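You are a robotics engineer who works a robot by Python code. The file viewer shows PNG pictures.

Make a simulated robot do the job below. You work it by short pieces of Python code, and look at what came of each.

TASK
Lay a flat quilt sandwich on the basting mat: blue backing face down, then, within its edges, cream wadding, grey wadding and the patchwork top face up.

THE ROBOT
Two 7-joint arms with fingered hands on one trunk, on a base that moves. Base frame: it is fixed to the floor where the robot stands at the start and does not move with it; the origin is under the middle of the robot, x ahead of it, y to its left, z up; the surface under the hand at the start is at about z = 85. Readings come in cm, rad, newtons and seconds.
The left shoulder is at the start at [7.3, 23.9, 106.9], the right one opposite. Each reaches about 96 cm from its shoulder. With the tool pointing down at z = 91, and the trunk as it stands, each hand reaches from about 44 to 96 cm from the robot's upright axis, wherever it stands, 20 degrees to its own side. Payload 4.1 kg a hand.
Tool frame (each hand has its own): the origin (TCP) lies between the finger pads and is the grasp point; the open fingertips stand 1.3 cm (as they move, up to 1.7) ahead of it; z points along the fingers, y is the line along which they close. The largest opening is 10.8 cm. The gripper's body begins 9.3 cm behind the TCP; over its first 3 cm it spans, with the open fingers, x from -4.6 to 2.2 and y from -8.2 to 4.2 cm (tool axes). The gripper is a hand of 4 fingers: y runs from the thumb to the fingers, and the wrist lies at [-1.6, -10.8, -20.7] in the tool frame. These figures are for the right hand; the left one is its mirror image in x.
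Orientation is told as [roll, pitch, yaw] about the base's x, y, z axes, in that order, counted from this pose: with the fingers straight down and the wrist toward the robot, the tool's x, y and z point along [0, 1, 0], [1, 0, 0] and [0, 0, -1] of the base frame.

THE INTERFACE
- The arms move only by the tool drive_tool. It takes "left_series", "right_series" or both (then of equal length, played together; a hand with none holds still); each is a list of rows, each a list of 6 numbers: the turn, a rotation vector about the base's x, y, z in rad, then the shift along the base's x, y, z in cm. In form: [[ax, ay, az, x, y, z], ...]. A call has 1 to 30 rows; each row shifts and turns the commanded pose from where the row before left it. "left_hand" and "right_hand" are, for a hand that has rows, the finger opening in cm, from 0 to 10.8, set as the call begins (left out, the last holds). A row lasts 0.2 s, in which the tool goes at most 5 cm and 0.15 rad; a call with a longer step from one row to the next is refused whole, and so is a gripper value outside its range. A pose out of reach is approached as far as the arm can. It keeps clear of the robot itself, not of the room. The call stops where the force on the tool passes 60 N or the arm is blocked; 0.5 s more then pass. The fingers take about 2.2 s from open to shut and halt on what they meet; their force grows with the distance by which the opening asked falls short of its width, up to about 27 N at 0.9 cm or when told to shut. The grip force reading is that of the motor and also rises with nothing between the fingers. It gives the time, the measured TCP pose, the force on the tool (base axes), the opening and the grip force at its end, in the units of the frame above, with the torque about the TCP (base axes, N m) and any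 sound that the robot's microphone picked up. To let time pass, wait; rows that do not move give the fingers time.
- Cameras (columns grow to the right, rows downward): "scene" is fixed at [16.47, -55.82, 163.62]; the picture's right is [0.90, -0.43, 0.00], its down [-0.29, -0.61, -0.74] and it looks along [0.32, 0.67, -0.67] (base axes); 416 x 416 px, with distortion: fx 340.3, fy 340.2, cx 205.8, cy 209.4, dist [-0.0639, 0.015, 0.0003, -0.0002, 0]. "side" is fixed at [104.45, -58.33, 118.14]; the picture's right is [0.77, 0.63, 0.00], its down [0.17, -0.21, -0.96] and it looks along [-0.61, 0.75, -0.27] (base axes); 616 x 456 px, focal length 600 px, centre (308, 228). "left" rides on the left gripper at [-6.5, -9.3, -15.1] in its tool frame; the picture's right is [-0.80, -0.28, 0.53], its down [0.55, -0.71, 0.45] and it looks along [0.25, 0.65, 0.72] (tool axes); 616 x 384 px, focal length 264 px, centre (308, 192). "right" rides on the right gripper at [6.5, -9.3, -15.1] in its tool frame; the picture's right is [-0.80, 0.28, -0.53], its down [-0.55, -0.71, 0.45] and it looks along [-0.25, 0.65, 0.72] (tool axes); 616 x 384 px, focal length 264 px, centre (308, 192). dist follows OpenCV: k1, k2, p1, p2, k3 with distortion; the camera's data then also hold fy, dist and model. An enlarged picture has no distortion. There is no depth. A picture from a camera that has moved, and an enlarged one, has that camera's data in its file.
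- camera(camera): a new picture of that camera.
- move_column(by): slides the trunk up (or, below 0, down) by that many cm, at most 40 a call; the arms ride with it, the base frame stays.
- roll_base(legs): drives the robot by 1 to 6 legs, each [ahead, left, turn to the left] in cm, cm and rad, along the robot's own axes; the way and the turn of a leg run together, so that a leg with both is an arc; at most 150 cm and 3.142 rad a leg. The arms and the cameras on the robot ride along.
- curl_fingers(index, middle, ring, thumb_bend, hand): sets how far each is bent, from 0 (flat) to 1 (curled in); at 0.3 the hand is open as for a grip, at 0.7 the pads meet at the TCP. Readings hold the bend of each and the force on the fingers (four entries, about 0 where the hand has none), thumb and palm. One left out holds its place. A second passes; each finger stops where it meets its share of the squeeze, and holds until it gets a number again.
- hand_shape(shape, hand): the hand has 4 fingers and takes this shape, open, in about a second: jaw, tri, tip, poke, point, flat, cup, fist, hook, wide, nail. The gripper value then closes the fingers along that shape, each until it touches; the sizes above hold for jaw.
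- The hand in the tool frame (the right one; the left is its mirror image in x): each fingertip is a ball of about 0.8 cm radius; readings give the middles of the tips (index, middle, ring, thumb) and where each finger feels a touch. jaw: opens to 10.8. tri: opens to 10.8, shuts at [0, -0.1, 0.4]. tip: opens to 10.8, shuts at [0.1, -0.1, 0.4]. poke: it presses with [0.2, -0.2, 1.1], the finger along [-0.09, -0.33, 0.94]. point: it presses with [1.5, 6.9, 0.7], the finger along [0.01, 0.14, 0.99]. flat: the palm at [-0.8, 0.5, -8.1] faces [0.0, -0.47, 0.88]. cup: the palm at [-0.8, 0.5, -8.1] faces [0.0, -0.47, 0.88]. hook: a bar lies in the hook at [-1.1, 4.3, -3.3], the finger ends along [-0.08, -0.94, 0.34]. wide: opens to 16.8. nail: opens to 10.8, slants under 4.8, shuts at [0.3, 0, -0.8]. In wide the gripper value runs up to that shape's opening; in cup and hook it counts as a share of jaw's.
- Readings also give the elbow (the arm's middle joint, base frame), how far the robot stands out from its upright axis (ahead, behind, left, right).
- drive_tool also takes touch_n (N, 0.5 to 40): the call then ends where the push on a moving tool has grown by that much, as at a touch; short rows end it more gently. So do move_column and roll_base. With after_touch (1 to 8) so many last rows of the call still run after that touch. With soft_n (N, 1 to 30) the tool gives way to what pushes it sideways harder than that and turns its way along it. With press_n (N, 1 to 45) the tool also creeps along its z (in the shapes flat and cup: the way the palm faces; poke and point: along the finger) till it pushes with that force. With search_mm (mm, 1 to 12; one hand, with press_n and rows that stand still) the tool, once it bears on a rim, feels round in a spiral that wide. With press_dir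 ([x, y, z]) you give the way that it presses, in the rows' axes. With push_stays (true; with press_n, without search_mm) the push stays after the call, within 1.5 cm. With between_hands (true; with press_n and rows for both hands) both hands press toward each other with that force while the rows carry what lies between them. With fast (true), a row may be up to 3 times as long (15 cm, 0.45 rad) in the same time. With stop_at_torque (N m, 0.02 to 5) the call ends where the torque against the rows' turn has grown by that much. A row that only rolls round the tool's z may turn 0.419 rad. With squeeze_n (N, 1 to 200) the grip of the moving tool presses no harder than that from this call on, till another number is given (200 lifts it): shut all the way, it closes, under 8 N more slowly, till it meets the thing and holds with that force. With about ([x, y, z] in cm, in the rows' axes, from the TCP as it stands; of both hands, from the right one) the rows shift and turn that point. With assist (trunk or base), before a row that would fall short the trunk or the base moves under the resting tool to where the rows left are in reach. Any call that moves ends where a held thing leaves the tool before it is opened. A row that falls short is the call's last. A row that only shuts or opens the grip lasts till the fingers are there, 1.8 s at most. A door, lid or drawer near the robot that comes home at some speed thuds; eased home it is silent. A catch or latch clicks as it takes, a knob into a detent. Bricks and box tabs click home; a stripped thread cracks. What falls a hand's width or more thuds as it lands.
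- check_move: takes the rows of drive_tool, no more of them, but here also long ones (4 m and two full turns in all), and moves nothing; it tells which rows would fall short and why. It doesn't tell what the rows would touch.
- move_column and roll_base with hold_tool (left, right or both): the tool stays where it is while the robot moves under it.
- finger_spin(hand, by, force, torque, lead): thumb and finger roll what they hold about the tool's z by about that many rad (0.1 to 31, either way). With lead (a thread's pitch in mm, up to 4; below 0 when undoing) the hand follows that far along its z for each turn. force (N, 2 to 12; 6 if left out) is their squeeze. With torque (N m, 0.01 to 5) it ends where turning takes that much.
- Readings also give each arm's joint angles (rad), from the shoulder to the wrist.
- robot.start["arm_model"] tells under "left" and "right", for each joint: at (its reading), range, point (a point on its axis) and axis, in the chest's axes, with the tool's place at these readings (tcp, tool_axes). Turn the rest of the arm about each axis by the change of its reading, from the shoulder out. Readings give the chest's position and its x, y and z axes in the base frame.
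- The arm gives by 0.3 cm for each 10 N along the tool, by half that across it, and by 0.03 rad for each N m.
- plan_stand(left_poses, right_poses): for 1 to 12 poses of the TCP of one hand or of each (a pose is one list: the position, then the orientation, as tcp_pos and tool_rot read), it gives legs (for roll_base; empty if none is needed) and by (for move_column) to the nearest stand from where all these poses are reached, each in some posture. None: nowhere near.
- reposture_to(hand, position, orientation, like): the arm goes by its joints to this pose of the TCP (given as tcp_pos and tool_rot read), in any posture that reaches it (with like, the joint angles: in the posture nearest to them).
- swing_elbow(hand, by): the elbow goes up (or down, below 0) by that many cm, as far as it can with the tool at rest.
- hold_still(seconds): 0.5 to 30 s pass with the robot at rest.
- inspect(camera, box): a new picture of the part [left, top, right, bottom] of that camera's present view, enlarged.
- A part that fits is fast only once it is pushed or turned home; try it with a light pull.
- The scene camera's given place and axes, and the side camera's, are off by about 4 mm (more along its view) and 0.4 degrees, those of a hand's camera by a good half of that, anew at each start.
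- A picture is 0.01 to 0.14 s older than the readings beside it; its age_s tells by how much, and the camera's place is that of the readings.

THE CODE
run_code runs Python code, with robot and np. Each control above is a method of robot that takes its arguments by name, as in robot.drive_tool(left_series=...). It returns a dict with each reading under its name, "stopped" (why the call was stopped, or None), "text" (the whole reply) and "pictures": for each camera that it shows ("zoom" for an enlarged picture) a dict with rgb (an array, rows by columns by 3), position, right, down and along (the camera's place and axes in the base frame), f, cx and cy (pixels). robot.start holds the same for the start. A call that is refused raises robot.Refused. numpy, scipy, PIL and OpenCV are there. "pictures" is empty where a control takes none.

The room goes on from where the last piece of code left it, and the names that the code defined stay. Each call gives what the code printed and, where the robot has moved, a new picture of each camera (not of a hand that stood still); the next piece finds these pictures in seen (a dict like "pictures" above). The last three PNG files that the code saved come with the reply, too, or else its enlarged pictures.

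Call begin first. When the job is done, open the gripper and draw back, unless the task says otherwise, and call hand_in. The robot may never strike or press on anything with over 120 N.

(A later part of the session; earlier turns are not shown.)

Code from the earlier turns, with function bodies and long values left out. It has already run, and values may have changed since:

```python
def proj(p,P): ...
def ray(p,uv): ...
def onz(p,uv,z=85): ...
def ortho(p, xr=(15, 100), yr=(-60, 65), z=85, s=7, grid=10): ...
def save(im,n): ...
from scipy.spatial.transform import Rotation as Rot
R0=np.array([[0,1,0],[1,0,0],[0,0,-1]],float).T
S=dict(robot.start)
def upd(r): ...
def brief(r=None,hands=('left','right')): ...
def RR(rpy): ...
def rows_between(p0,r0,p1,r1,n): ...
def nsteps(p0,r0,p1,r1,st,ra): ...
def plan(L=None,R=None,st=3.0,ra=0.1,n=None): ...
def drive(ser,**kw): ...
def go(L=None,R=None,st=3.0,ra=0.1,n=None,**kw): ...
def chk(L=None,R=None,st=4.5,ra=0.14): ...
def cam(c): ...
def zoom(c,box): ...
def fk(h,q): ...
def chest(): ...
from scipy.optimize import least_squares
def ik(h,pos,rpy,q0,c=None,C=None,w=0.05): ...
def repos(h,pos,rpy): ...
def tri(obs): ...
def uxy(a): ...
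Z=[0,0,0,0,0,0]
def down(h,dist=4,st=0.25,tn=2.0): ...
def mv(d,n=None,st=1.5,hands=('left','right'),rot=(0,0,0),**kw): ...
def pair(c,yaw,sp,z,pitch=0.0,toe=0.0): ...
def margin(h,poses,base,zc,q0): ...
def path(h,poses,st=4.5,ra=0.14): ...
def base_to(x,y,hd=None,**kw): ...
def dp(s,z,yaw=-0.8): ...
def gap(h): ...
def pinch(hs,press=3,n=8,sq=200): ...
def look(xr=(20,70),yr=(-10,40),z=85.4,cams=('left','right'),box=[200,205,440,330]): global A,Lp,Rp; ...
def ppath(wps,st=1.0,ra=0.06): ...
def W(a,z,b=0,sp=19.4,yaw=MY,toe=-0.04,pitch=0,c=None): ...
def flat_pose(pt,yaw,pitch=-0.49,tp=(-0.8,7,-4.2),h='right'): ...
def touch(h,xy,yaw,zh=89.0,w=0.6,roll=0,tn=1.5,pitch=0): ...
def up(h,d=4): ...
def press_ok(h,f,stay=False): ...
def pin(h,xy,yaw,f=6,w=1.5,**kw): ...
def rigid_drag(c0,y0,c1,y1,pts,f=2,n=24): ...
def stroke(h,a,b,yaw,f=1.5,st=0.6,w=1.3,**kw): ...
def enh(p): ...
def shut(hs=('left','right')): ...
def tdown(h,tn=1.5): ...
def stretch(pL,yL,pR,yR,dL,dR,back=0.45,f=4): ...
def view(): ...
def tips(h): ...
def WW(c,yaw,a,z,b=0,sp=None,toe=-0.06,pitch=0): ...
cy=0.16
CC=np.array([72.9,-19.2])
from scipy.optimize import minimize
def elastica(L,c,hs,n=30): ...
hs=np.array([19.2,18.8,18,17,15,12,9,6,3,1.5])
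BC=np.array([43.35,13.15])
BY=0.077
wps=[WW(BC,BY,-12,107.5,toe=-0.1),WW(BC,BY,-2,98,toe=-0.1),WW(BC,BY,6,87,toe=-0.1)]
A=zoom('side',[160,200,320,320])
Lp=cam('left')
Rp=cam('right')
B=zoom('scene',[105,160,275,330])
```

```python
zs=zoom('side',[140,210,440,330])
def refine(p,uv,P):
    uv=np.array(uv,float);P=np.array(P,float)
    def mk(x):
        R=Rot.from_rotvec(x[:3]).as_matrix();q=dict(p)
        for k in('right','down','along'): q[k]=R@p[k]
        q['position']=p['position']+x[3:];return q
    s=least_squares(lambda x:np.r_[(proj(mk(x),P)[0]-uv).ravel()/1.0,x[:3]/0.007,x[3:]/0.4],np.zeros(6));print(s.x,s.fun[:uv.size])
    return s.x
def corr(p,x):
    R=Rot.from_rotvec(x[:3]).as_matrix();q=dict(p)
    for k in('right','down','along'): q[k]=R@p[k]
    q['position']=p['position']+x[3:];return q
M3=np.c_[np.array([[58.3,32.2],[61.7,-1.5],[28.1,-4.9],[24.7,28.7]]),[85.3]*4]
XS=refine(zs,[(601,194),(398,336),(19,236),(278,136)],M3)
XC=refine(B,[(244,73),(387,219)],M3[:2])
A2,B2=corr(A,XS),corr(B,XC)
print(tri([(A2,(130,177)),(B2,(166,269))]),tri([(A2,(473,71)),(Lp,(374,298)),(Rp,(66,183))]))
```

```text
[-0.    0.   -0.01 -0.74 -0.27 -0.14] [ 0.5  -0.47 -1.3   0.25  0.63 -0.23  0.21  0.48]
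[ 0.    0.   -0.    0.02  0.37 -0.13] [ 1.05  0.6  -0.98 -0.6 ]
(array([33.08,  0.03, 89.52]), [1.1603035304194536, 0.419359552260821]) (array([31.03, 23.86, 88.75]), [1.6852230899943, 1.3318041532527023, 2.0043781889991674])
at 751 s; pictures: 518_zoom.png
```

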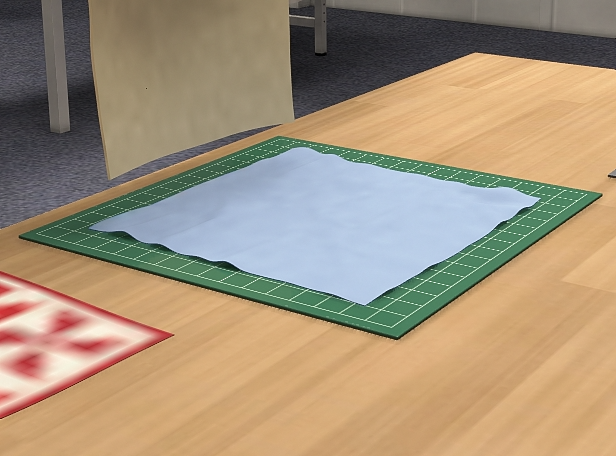

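```python
def lay_wp(C,Y,a0,b,sp,Ls,dh,off,z0,toe=-0.1,pitch=0,da=(0,0)):
    ux,uy=uxy(Y);w={}
    for k,s,L,d in(('L',1,Ls[0],da[0]),('R',-1,Ls[1],da[1])):
        t=np.clip(dh/max(Ls),0,1)
        dL=L-max(Ls)
        p=C+(a0+off+dL*t+d)*ux+(b+s*sp/2)*uy
        w[k]=([*p,z0+max(Ls)-dh+dL*(1-t)],[0,pitch,Y+s*toe])
    return w
LAY=dict(C=BC,Y=BY,a0=-12.6,b=-0.2,sp=18.1,Ls=(18.75,18.05),z0=85.5)
tab=[(-1.5,0),(0.15,0.2),(0.35,1.9),(0.7,3.0),(1.5,4.3),(2.5,5.5),(4.5,7.2),(7.5,10.0)]
r=drive(ppath([lay_wp(**LAY,dh=d,off=o) for d,o in tab],st=0.5));brief(r);print(gap('left'),gap('right'))
def look2(xr=(22,62),yr=(-6,32),z=85.6,box=[150,170,440,330]):
    global Lp,Rp,A
    A=zoom('side',box);Rp=cam('right');Lp=cam('left')
    save(np.hstack([ortho(p,xr,yr,z=z,s=16,grid=5) for p in (Lp,Rp)]),'o.png');save(A['rgb'],'a.png')
look2()
```

```text
t 759.8 stopped: None
  left pos [39.98, 21.59, 96.78] rot [-0.007, -0.001, -0.021] F [0.0, -0.5, -0.7] w 0.02 g 15.0 ff [0.1, 0.0, 0.0, 0.0, 0.0, 0.0]
  right pos [41.32, 3.55, 96.27] rot [0.005, 0.0, 0.175] F [0.4, -0.6, 0.2] w 0.0 g 15.1 ff [0.0, 0.0, 0.1, 0.0, 0.0, 0.0]
1.84 1.72
at 760 s; pictures: scene, right, left, side, o.png, a.png
```

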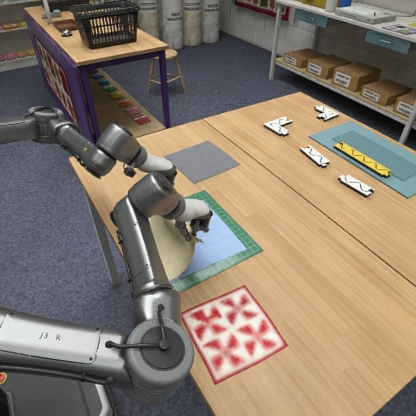

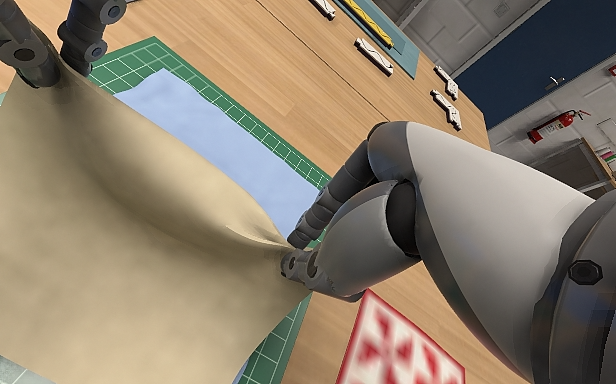

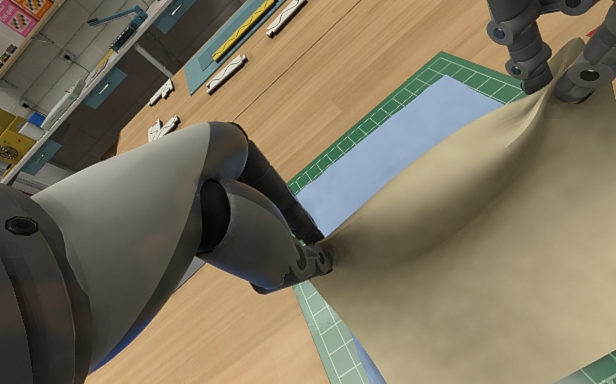

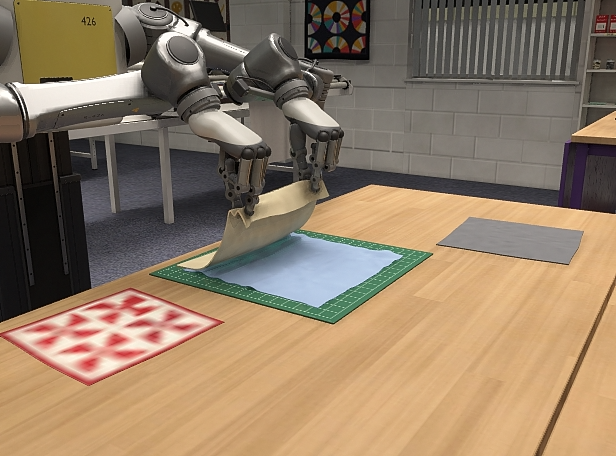

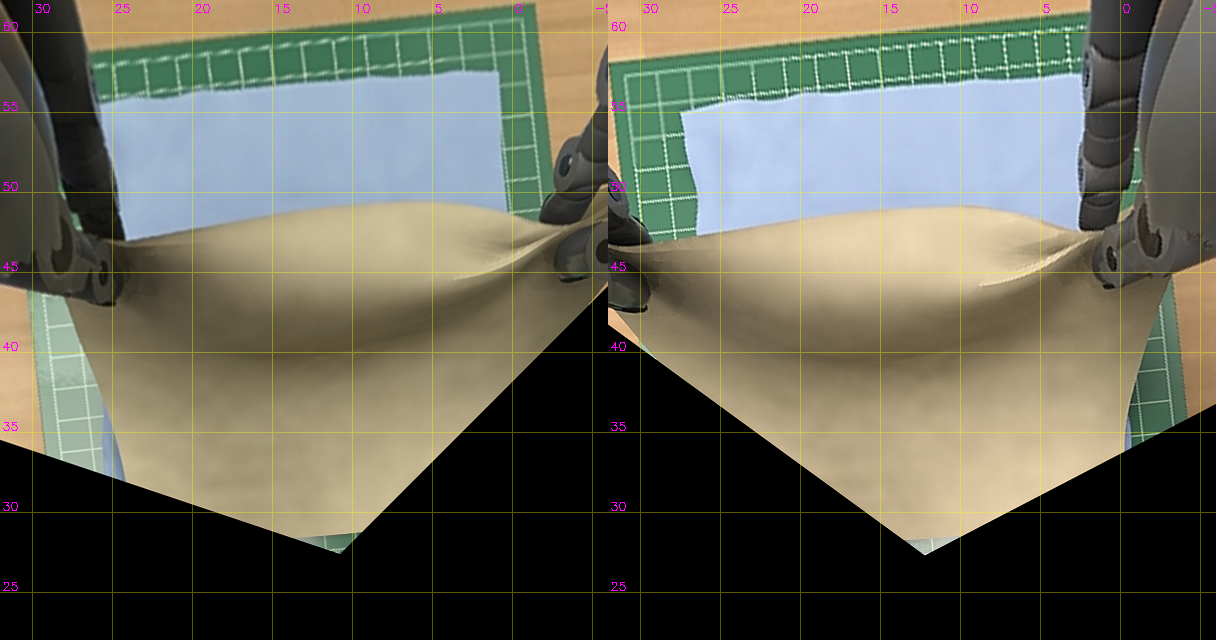

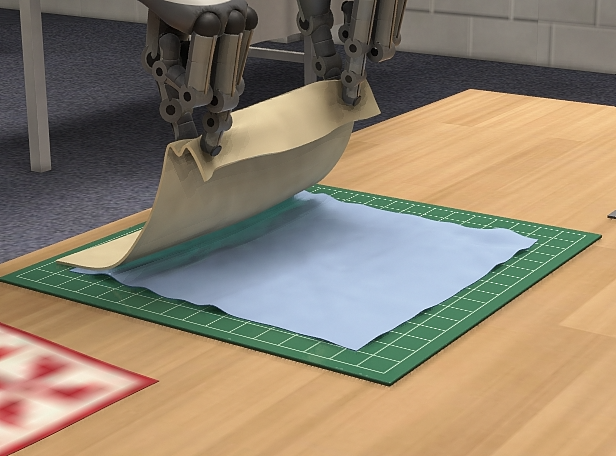

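```python
back=[(4.5,8.5),(2.5,6.2),(1.0,3.8),(0,1.5),(-2.5,0.5)]
r=drive(ppath([lay_wp(**LAY,dh=d,off=o) for d,o in back],st=0.6));print(gap('left'),gap('right'))
LAY['a0']=-9.95;LAY['b']=-0.05
r=drive(ppath([lay_wp(**LAY,dh=-1.5,off=0)],st=0.5));upd(robot.hold_still(seconds=2))
Lp=cam('left');Rp=cam('right');save(np.hstack([ortho(p,(22,62),(-6,32),z=85.5,s=16,grid=5) for p in (Lp,Rp)]),'b.png')
r=drive(ppath([lay_wp(**LAY,dh=d,off=o) for d,o in tab[1:-1]],st=0.5));brief(r);print(gap('left'),gap('right'))
look2()
```

```text
1.84 1.73
t 775.9 stopped: None
  left pos [39.78, 21.69, 99.76] rot [-0.008, 0.001, -0.018] F [0.6, -0.4, -0.1] w 0.02 g 15.3 ff [0.1, 0.1, 0.0, 0.0, 0.1, 0.1]
  right pos [41.29, 3.93, 99.13] rot [0.002, 0.003, 0.178] F [0.0, 0.0, -0.5] w 0.0 g 14.8 ff [0.0, 0.0, 0.0, 0.0, 0.1, 0.1]
1.84 1.74
at 776 s; pictures: scene, right, left, side, b.png, o.png, a.png
```

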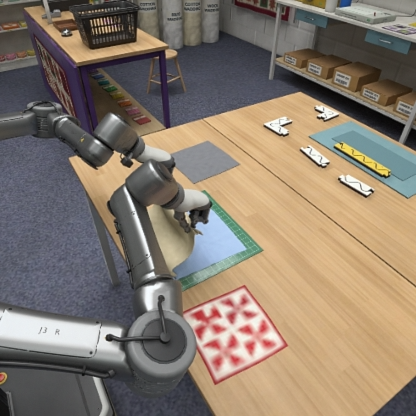

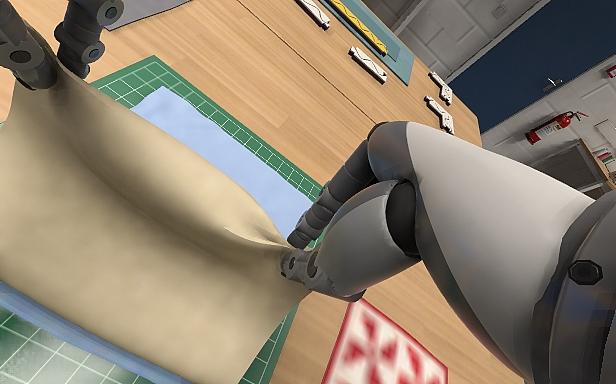

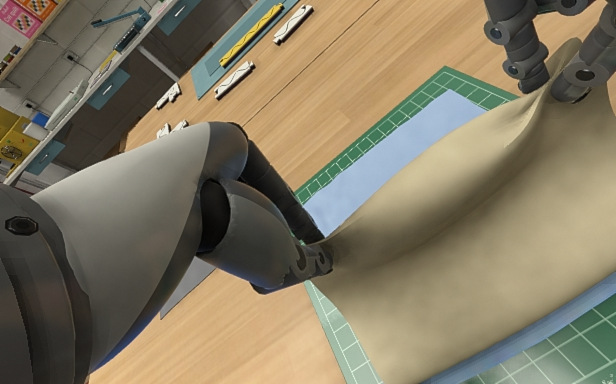

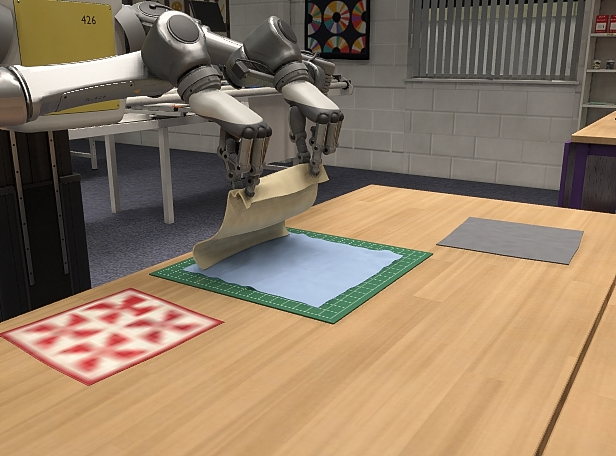

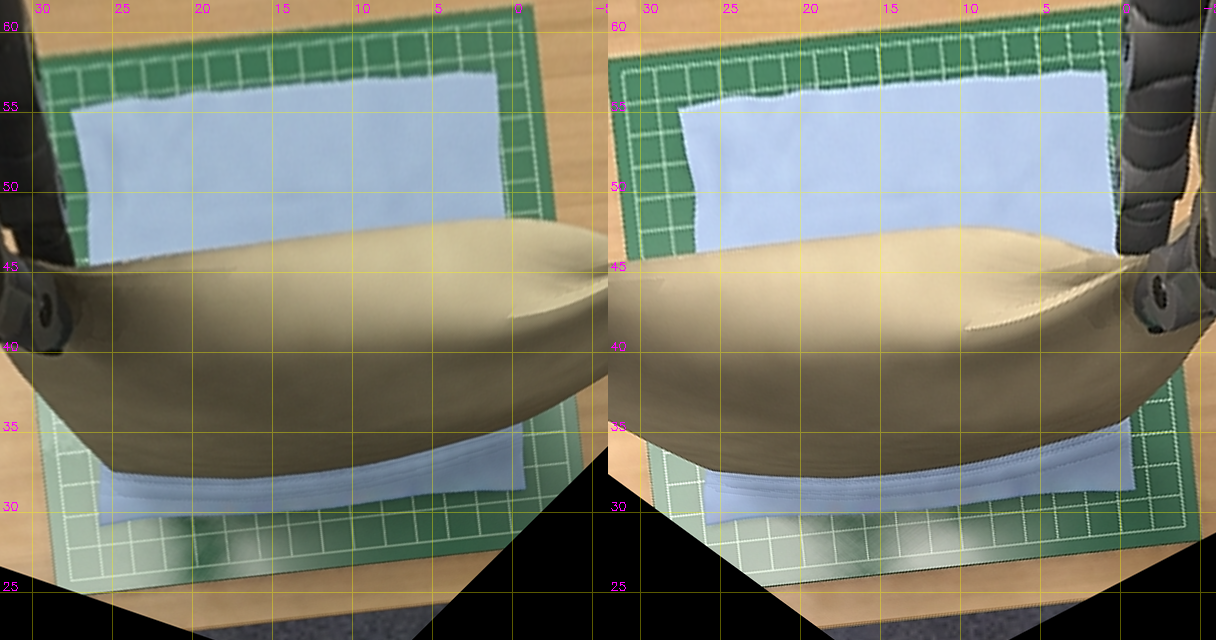

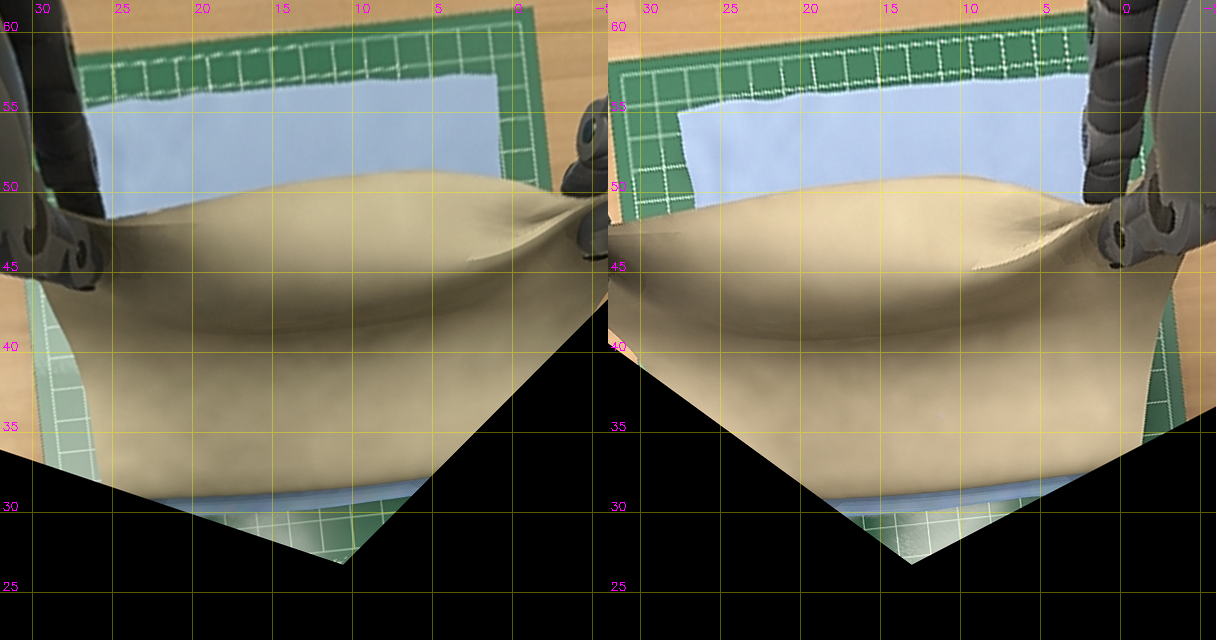

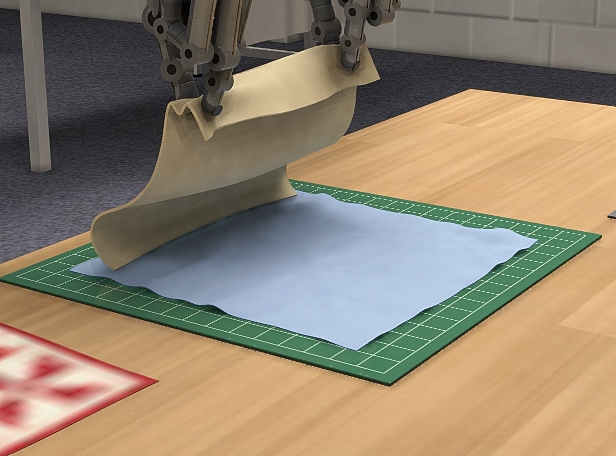

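```python
back=[(2.5,6.5),(1.0,4.0),(0,1.5),(-2.5,0.5)]
r=drive(ppath([lay_wp(**LAY,dh=d,off=o) for d,o in back],st=0.6));print(gap('left'),gap('right'))
LAY['a0']=-12.8
r=drive(ppath([lay_wp(**LAY,dh=-2.5,off=0),lay_wp(**LAY,dh=-1.0,off=0)],st=0.5));upd(robot.hold_still(seconds=2));brief()
A=zoom('side',[160,200,320,320]);Lp=cam('left');Rp=cam('right');B=zoom('scene',[105,190,215,300])
save(np.hstack([ortho(p,(22,62),(-6,32),z=86,s=16,grid=5) for p in (Lp,Rp)]),'o.png');save(A['rgb'],'a.png');save(B['rgb'],'b.png')
```

```text
1.84 1.71
t 785.7 stopped: None
  left pos [29.85, 21.0, 105.43] rot [-0.003, -0.005, -0.025] F [-0.5, -0.2, 0.3] w 0.02 g 14.3 ff [0.0, 0.1, 0.1, 0.0, 0.0, 0.0]
  right pos [31.36, 2.95, 104.51] rot [0.005, 0.003, 0.177] F [0.6, 1.1, -0.2] w 0.0 g 14.5 ff [0.1, 0.1, 0.1, 0.1, 0.1, 0.0]
at 786 s; pictures: scene, right, left, side, o.png, a.png, b.png
```

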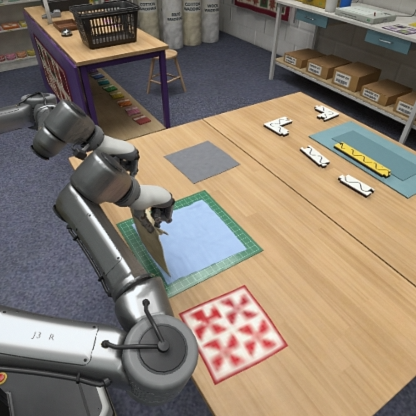

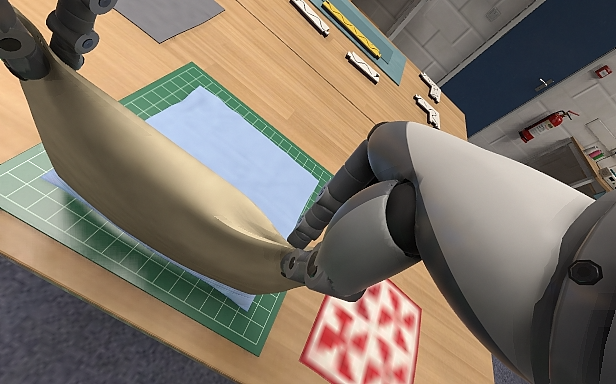

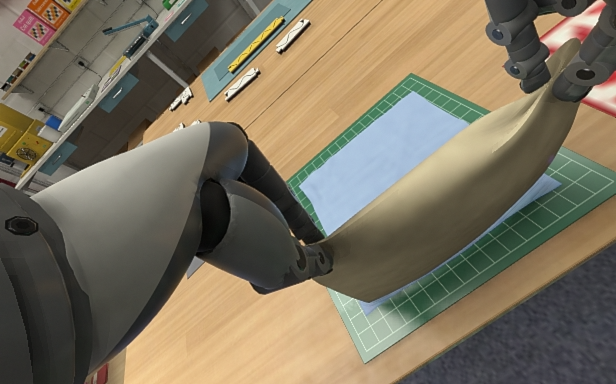

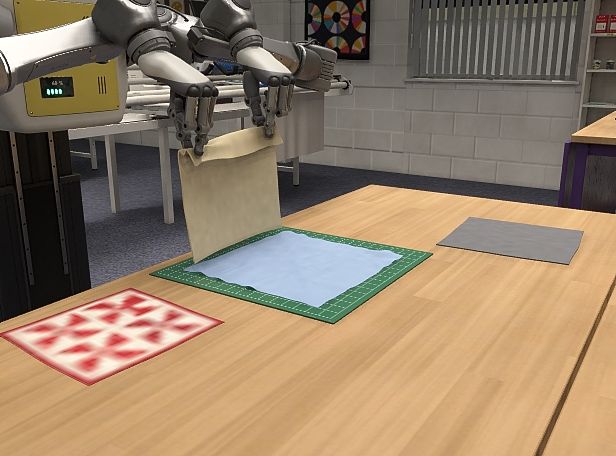

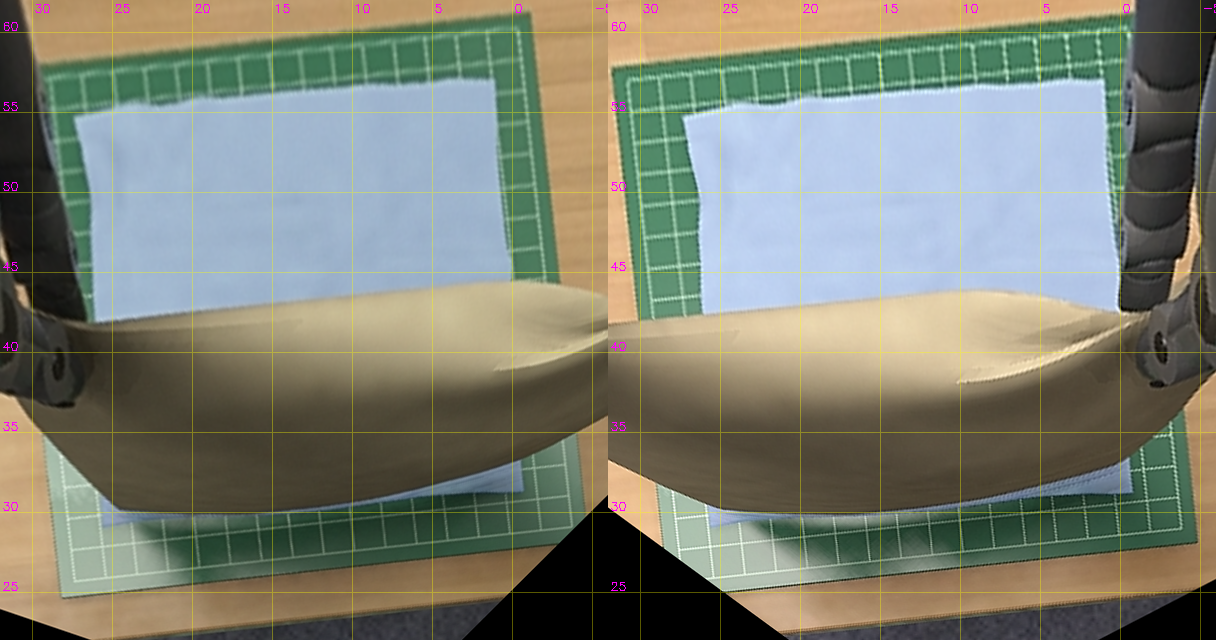

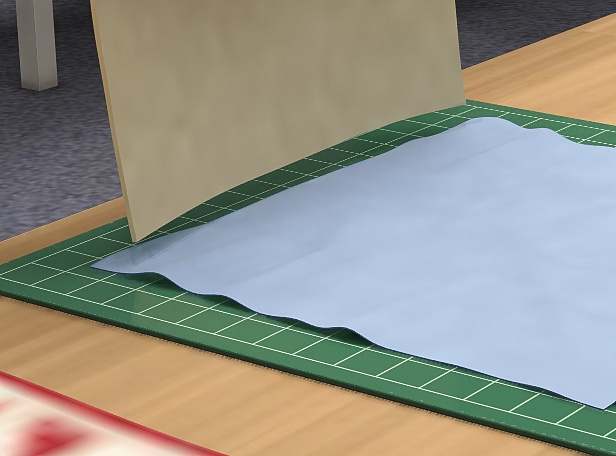

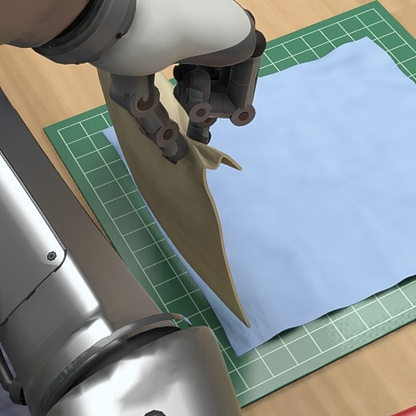

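```python
LAY['a0']=-12.7
tab2=[(-0.6,0),(0.1,0.0),(0.55,3.2),(1.6,6.3),(3.25,8.95),(5.35,11.25)]
def wp2(d,o): 
    f=max(0,1-max(d,0)/10)
    return lay_wp(**LAY,dh=d,off=o,da=(0.4*f,-0.3*f),pitch=min(0.25,max(o,0)*0.03))
r=drive(ppath([wp2(d,o) for d,o in tab2[:2]],st=0.25));upd(robot.hold_still(seconds=0.5))
r=drive(ppath([wp2(d,o) for d,o in tab2[2:]],st=0.5));brief(r);print(gap('left'),gap('right'))
look2()
```

```text
t 794.5 stopped: None
  left pos [41.45, 21.99, 99.0] rot [0.012, 0.249, -0.019] F [1.0, 0.0, -0.2] w 0.02 g 14.5 ff [0.0, 0.0, 0.0, 0.0, 0.1, 0.0]
  right pos [42.29, 3.83, 98.33] rot [-0.003, 0.247, 0.174] F [-0.6, 0.6, -0.8] w 0.0 g 15.5 ff [0.0, 0.0, 0.0, 0.0, 0.0, 0.0]
1.72 1.84
at 795 s; pictures: scene, right, left, side, o.png, a.png
```

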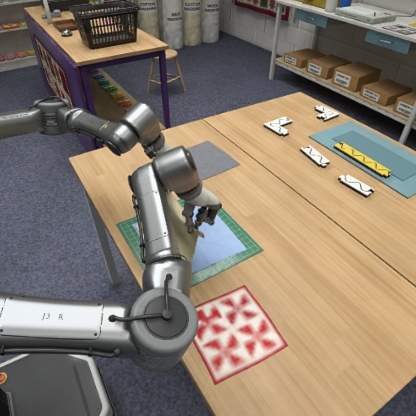

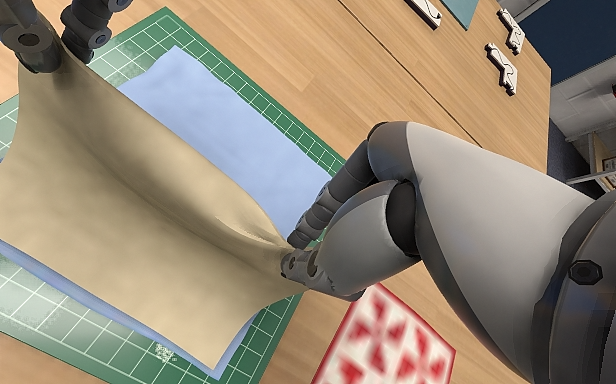

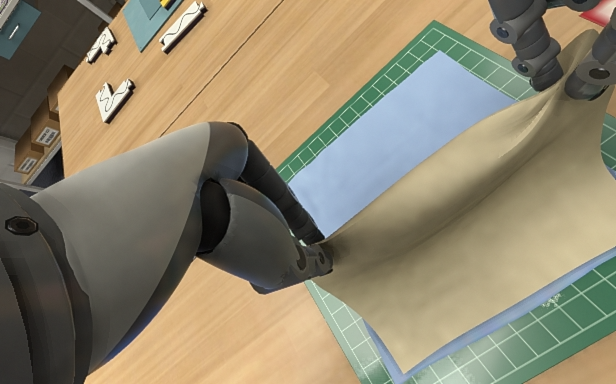

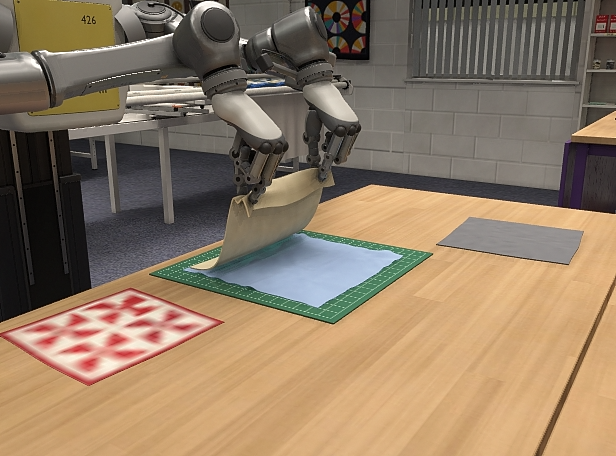

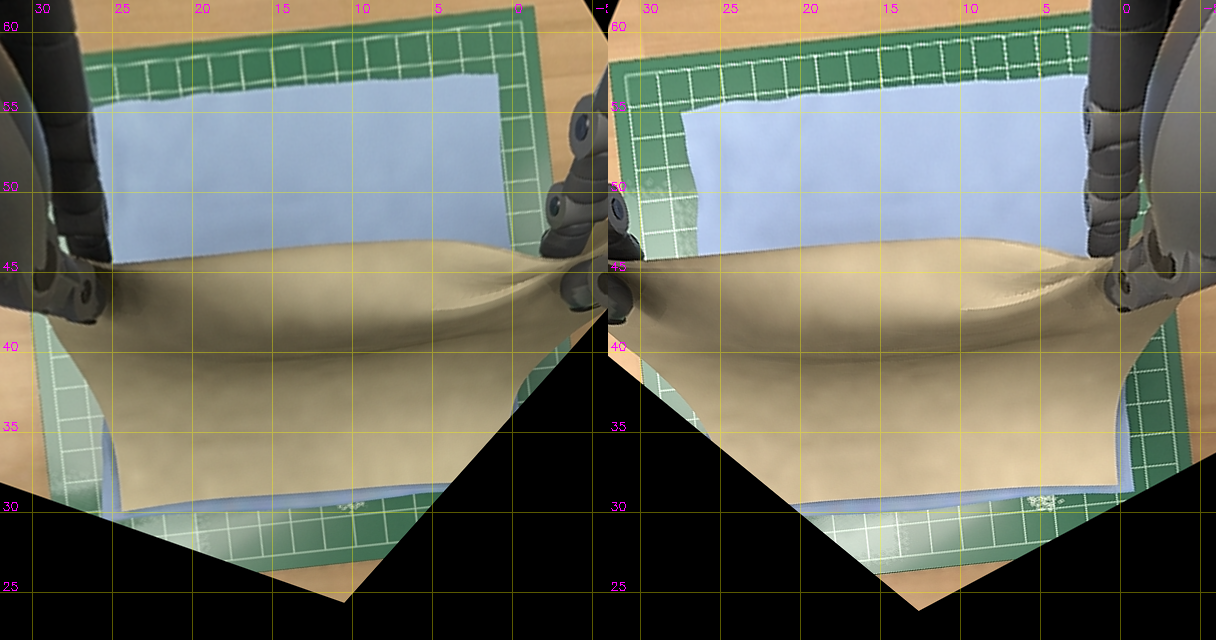

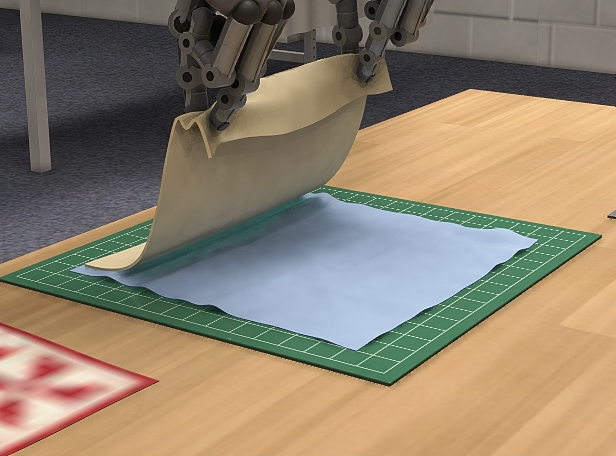

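```python
def wp3(d,o,p): 
    f=max(0,1-max(d,0)/10)
    return lay_wp(**LAY,dh=d,off=o,da=(0.4*f,-0.3*f),pitch=p)
r=drive(ppath([wp3(7.7,13.2,0.25),wp3(10.15,15.0,0.22),wp3(12.8,16.6,0.12),wp3(15.7,17.8,0.0)],st=0.5));brief(r);print(gap('left'),gap('right'))
look2(xr=(28,62),box=[170,190,440,330])
```

```text
t 800.5 stopped: None
  left pos [47.78, 22.54, 88.59] rot [-0.006, 0.001, -0.019] F [-0.8, -0.7, -0.1] w 0.02 g 14.2 ff [0.0, 0.0, 0.0, 0.0, 0.0, 0.0]
  right pos [48.54, 4.62, 88.5] rot [-0.002, 0.007, 0.175] F [0.2, 0.3, 0.5] w 0.0 g 14.5 ff [0.0, 0.0, 0.1, 0.0, 0.0, 0.0]
1.86 1.83
at 800 s; pictures: scene, right, left, side, o.png, a.png
```

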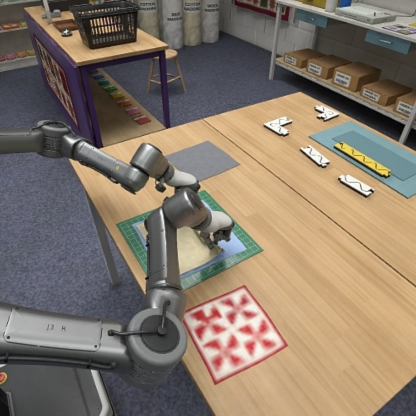

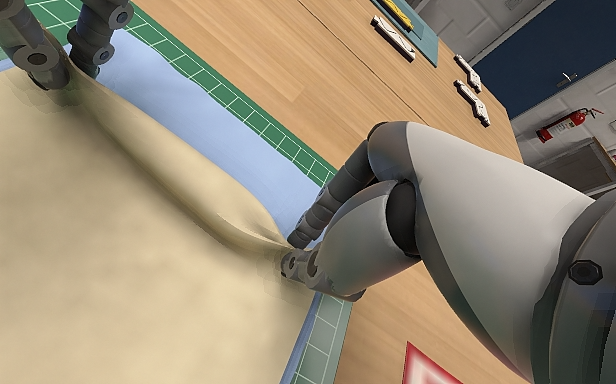

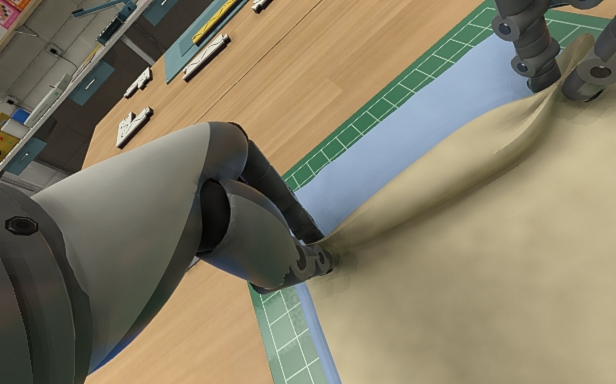

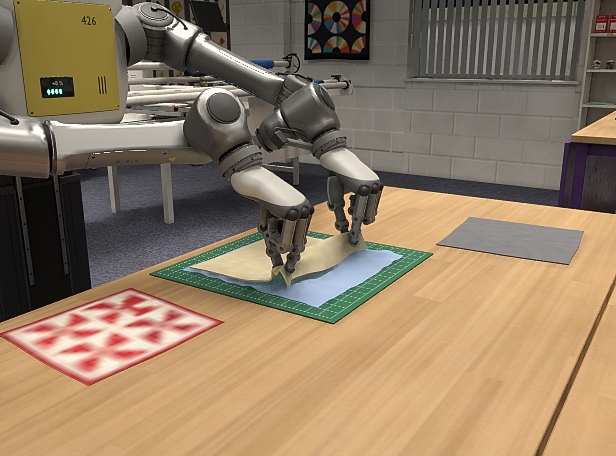

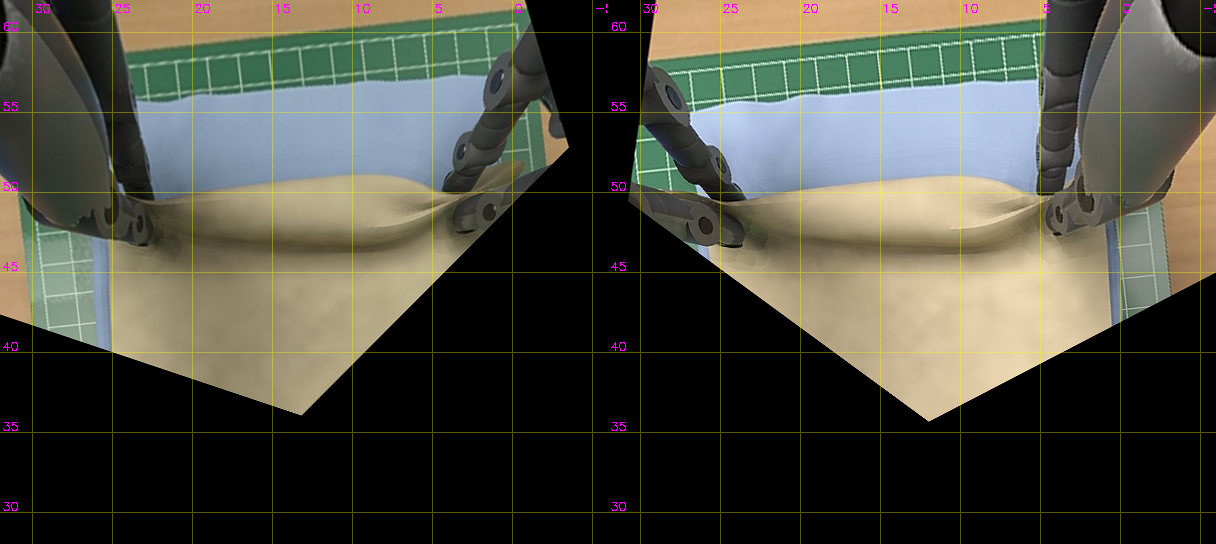

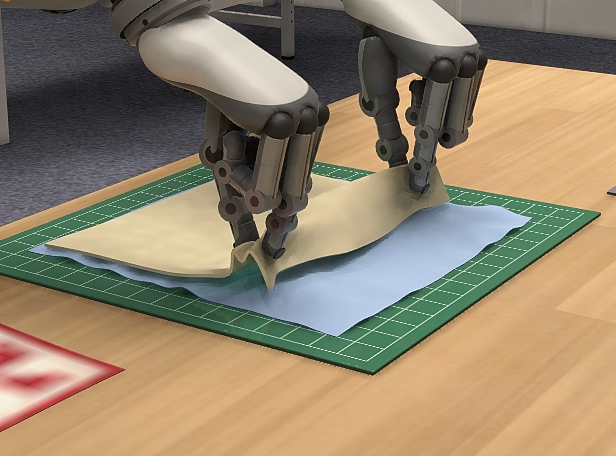

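```python
ux,uy=uxy(BY)
row=[0,0,0,*(0.3*ux),0.05]
r=upd(robot.drive_tool(left_series=[row]*7,right_series=[row]*7,left_hand=6,right_hand=6,squeeze_n=200));brief(r)
r=mv([0,0,5],st=1)
view()
```

```text
t 802.4 stopped: None
  left pos [49.89, 22.71, 88.81] rot [-0.008, 0.003, -0.021] F [-0.2, 0.3, -0.9] w 5.98 g 0.0 ff [0.0, 0.0, 0.1, 0.0, 0.1, 0.0]
  right pos [50.73, 4.68, 88.78] rot [-0.001, 0.008, 0.177] F [0.5, 0.2, -0.1] w 6.47 g 0.0 ff [0.0, 0.0, 0.1, 0.1, 0.0, 0.0]
at 806 s; pictures: scene, right, left, side, o.png, a.png
```

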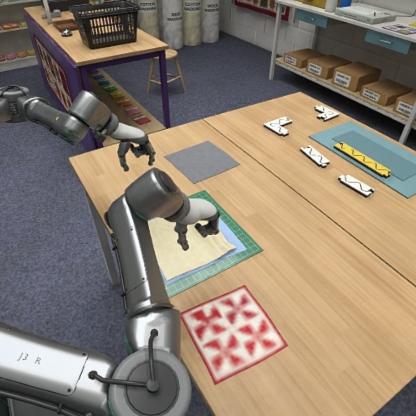

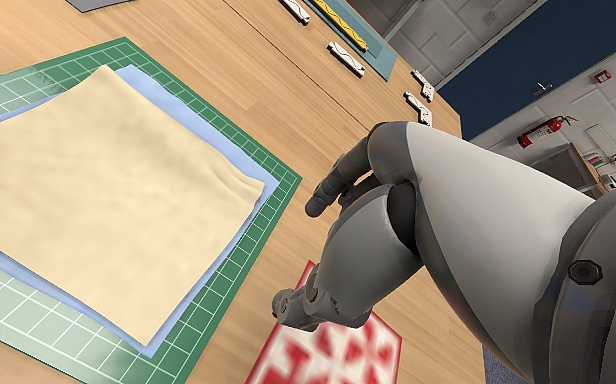

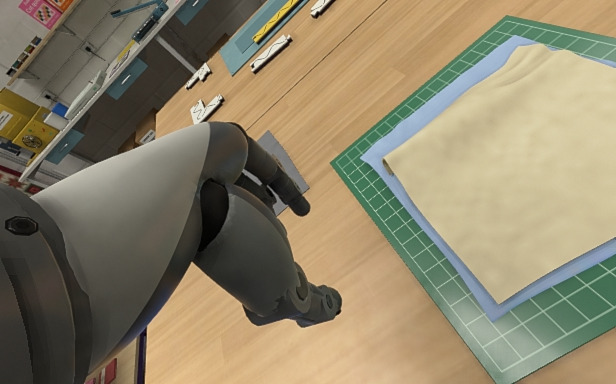

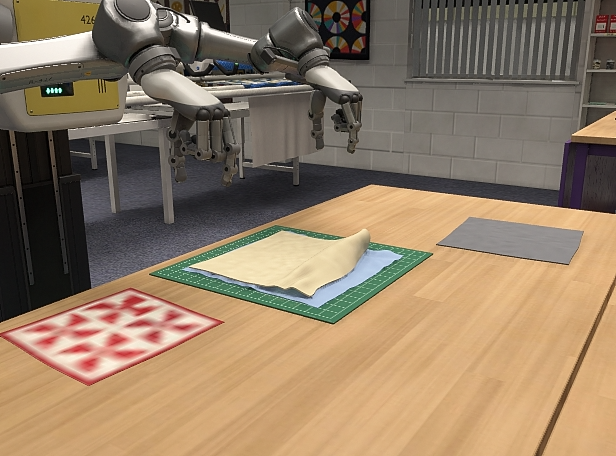

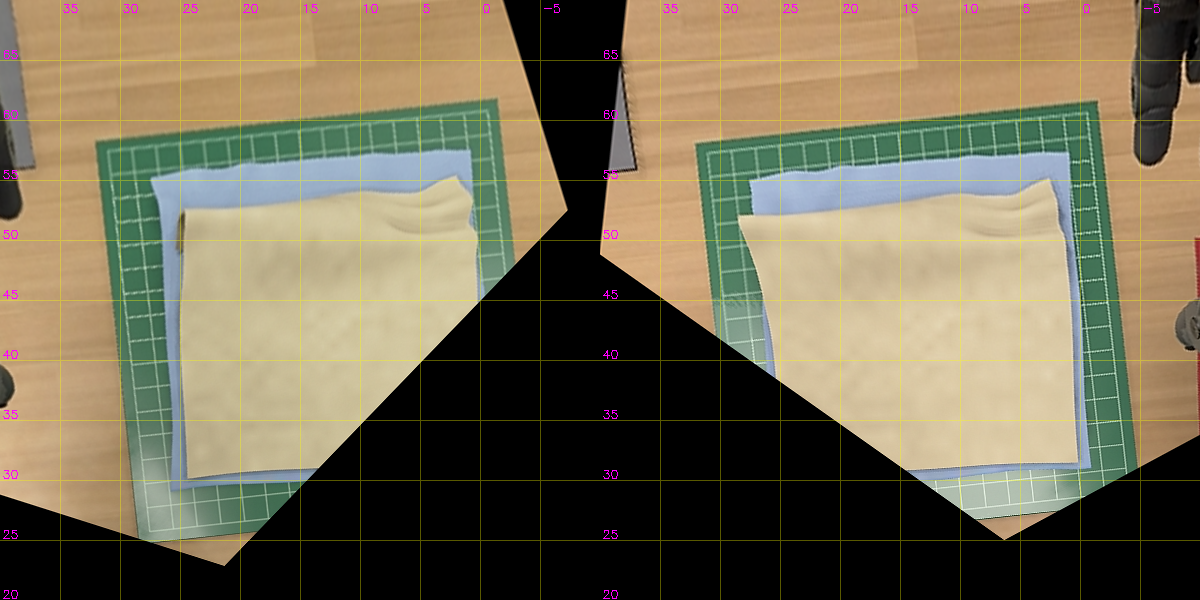

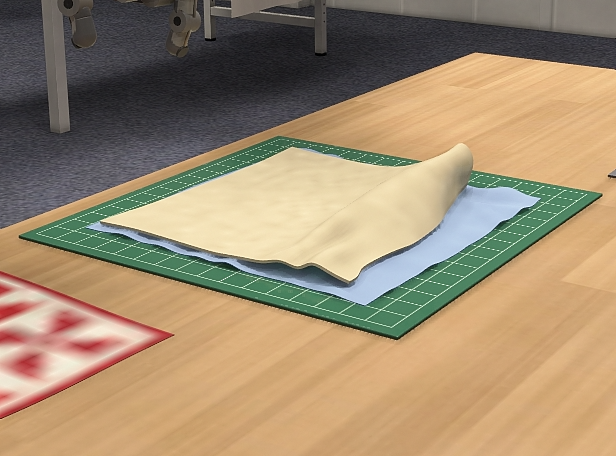

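```python
shut()
r=go(L=([56,40,92],[0,0,-0.7]),st=2.5,ra=0.12);brief(r,('left',))
Lp=cam('left');uv=proj(Lp,[51,25,87])[0];print(uv)
a=zoom('left',[uv[0]-70,uv[1]-50,uv[0]+70,uv[1]+50]);b=zoom('side',[300,215,410,300])
```

```text
t 812.6 stopped: None
  left pos [55.97, 39.77, 91.81] rot [-0.005, -0.002, -0.697] F [0.9, -0.1, 1.0] w 0.01 g 15.0 ff [0.0, 0.1, 0.1, 0.1, 0.0, 0.0]
[460.46 121.06]
at 813 s; pictures: scene, right, left, side, 566_zoom.png, 567_zoom.png
```

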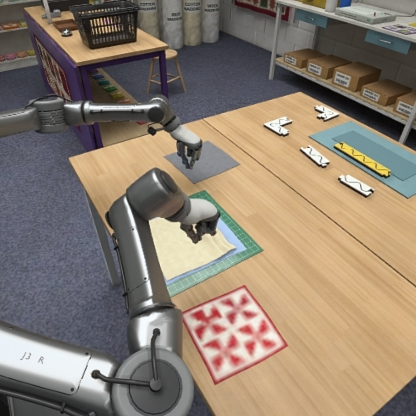

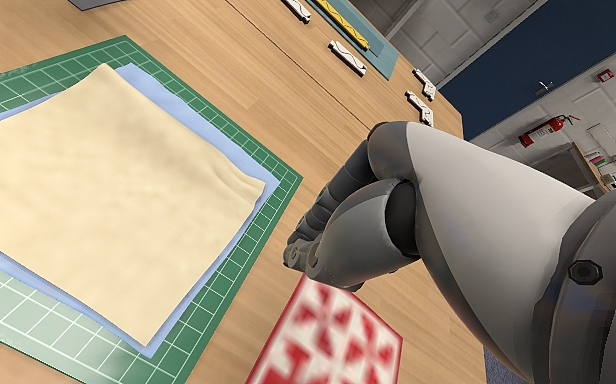

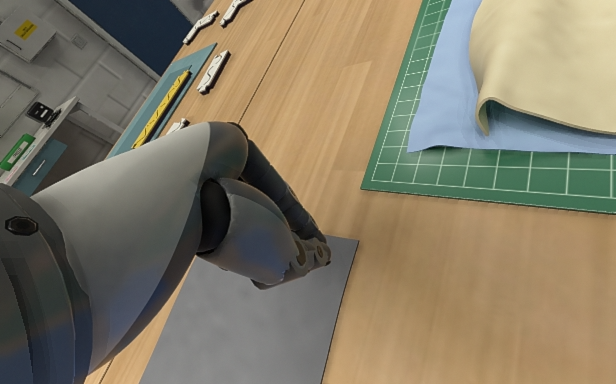

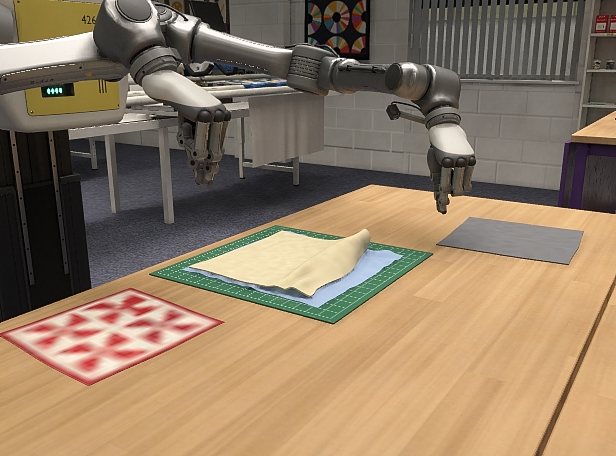

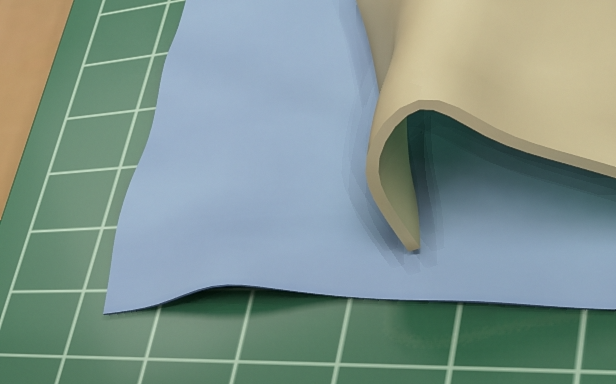

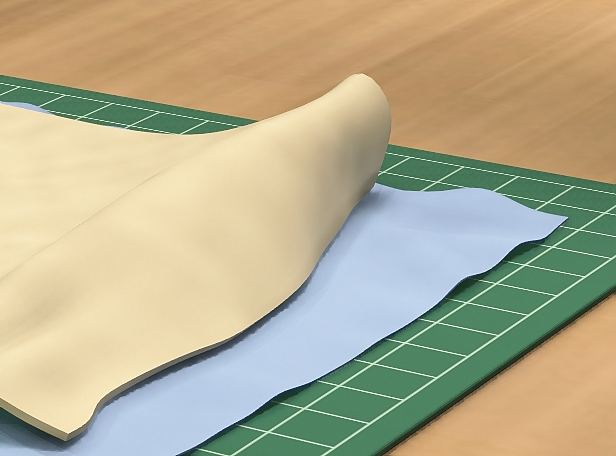

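```python
def ori(yaw,pitch=0,roll=0): return list((Rot.from_euler('z',yaw)*Rot.from_euler('y',pitch)*Rot.from_euler('x',roll)).as_euler('xyz'))
def tip_pose(h,i,pt,o): return (list(np.array(pt,float)-RR(o).as_matrix()@R0@np.array(S[h+'_fingertips'][i])),o)
r=go(L=([52,40,97],[0,0,-1.0]),st=2,left_hand=7,squeeze_n=200);upd(robot.drive_tool(left_series=[Z]*5))
oS=ori(-1.45,-0.62)
print(robot.check_move(left_series=path('left',[tip_pose('left',3,p,oS) for p in ([47.3,30,92],[47.3,27.5,86.9],[47.6,24.2,86.8],[56,25,87])]))['text'])
go(R=([38,9,90],[0,0,0.5]),st=2);tdown('right');press_ok('right',4,True)
r=go(L=tip_pose('left',3,[47.3,30,92],oS),st=2,ra=0.08)
r=go(L=tip_pose('left',3,[47.3,27.6,87.0],oS),st=0.6,touch_n=3);brief(r);print(tips('left'))
a=zoom('side',[280,150,480,300]);b=zoom('left',[250,170,420,330])
```

```text
left hand would fall short: row 11 (row 11: the arm is stretched; short by 4.1 cm and 0.0 rad; the last pose is in reach with the trunk moved by -20.0 cm; with assist the robot looks for a place from which the rows are in reach)
left fingertips at the last pose, as now bent (base frame): [[56.4, 18.0, 91.9], [56.4, 25.0, 93.7], [58.1, 26.0, 94.2], [56.0, 25.0, 87.1]]
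t 822.9 stopped: None
  right pos [38.07, 8.97, 86.67] rot [0.004, 0.003, 0.503] F [0.4, 0.0, 3.9] w 0.0 g 14.9 ff [0.0, 0.0, 0.1, 0.1, 0.0, 0.1]
t 828.1 stopped: None
  left pos [47.36, 24.02, 89.83] rot [0.002, -0.618, -1.453] F [-0.7, -1.1, -0.2] w 6.82 g 0.1 ff [0.1, 0.0, 0.0, 0.0, 0.0, 0.1]
  right pos [38.07, 8.97, 86.68] rot [0.004, 0.003, 0.503] F [-0.1, 0.5, 4.0] w 0.0 g 15.0 ff [0.0, 0.0, 0.0, 0.1, 0.0, 0.1]
[array([47.78, 20.41, 91.91]), array([47.46, 27.44, 87.14])]
at 828 s; pictures: scene, right, left, side, 577_zoom.png, 578_zoom.png
```

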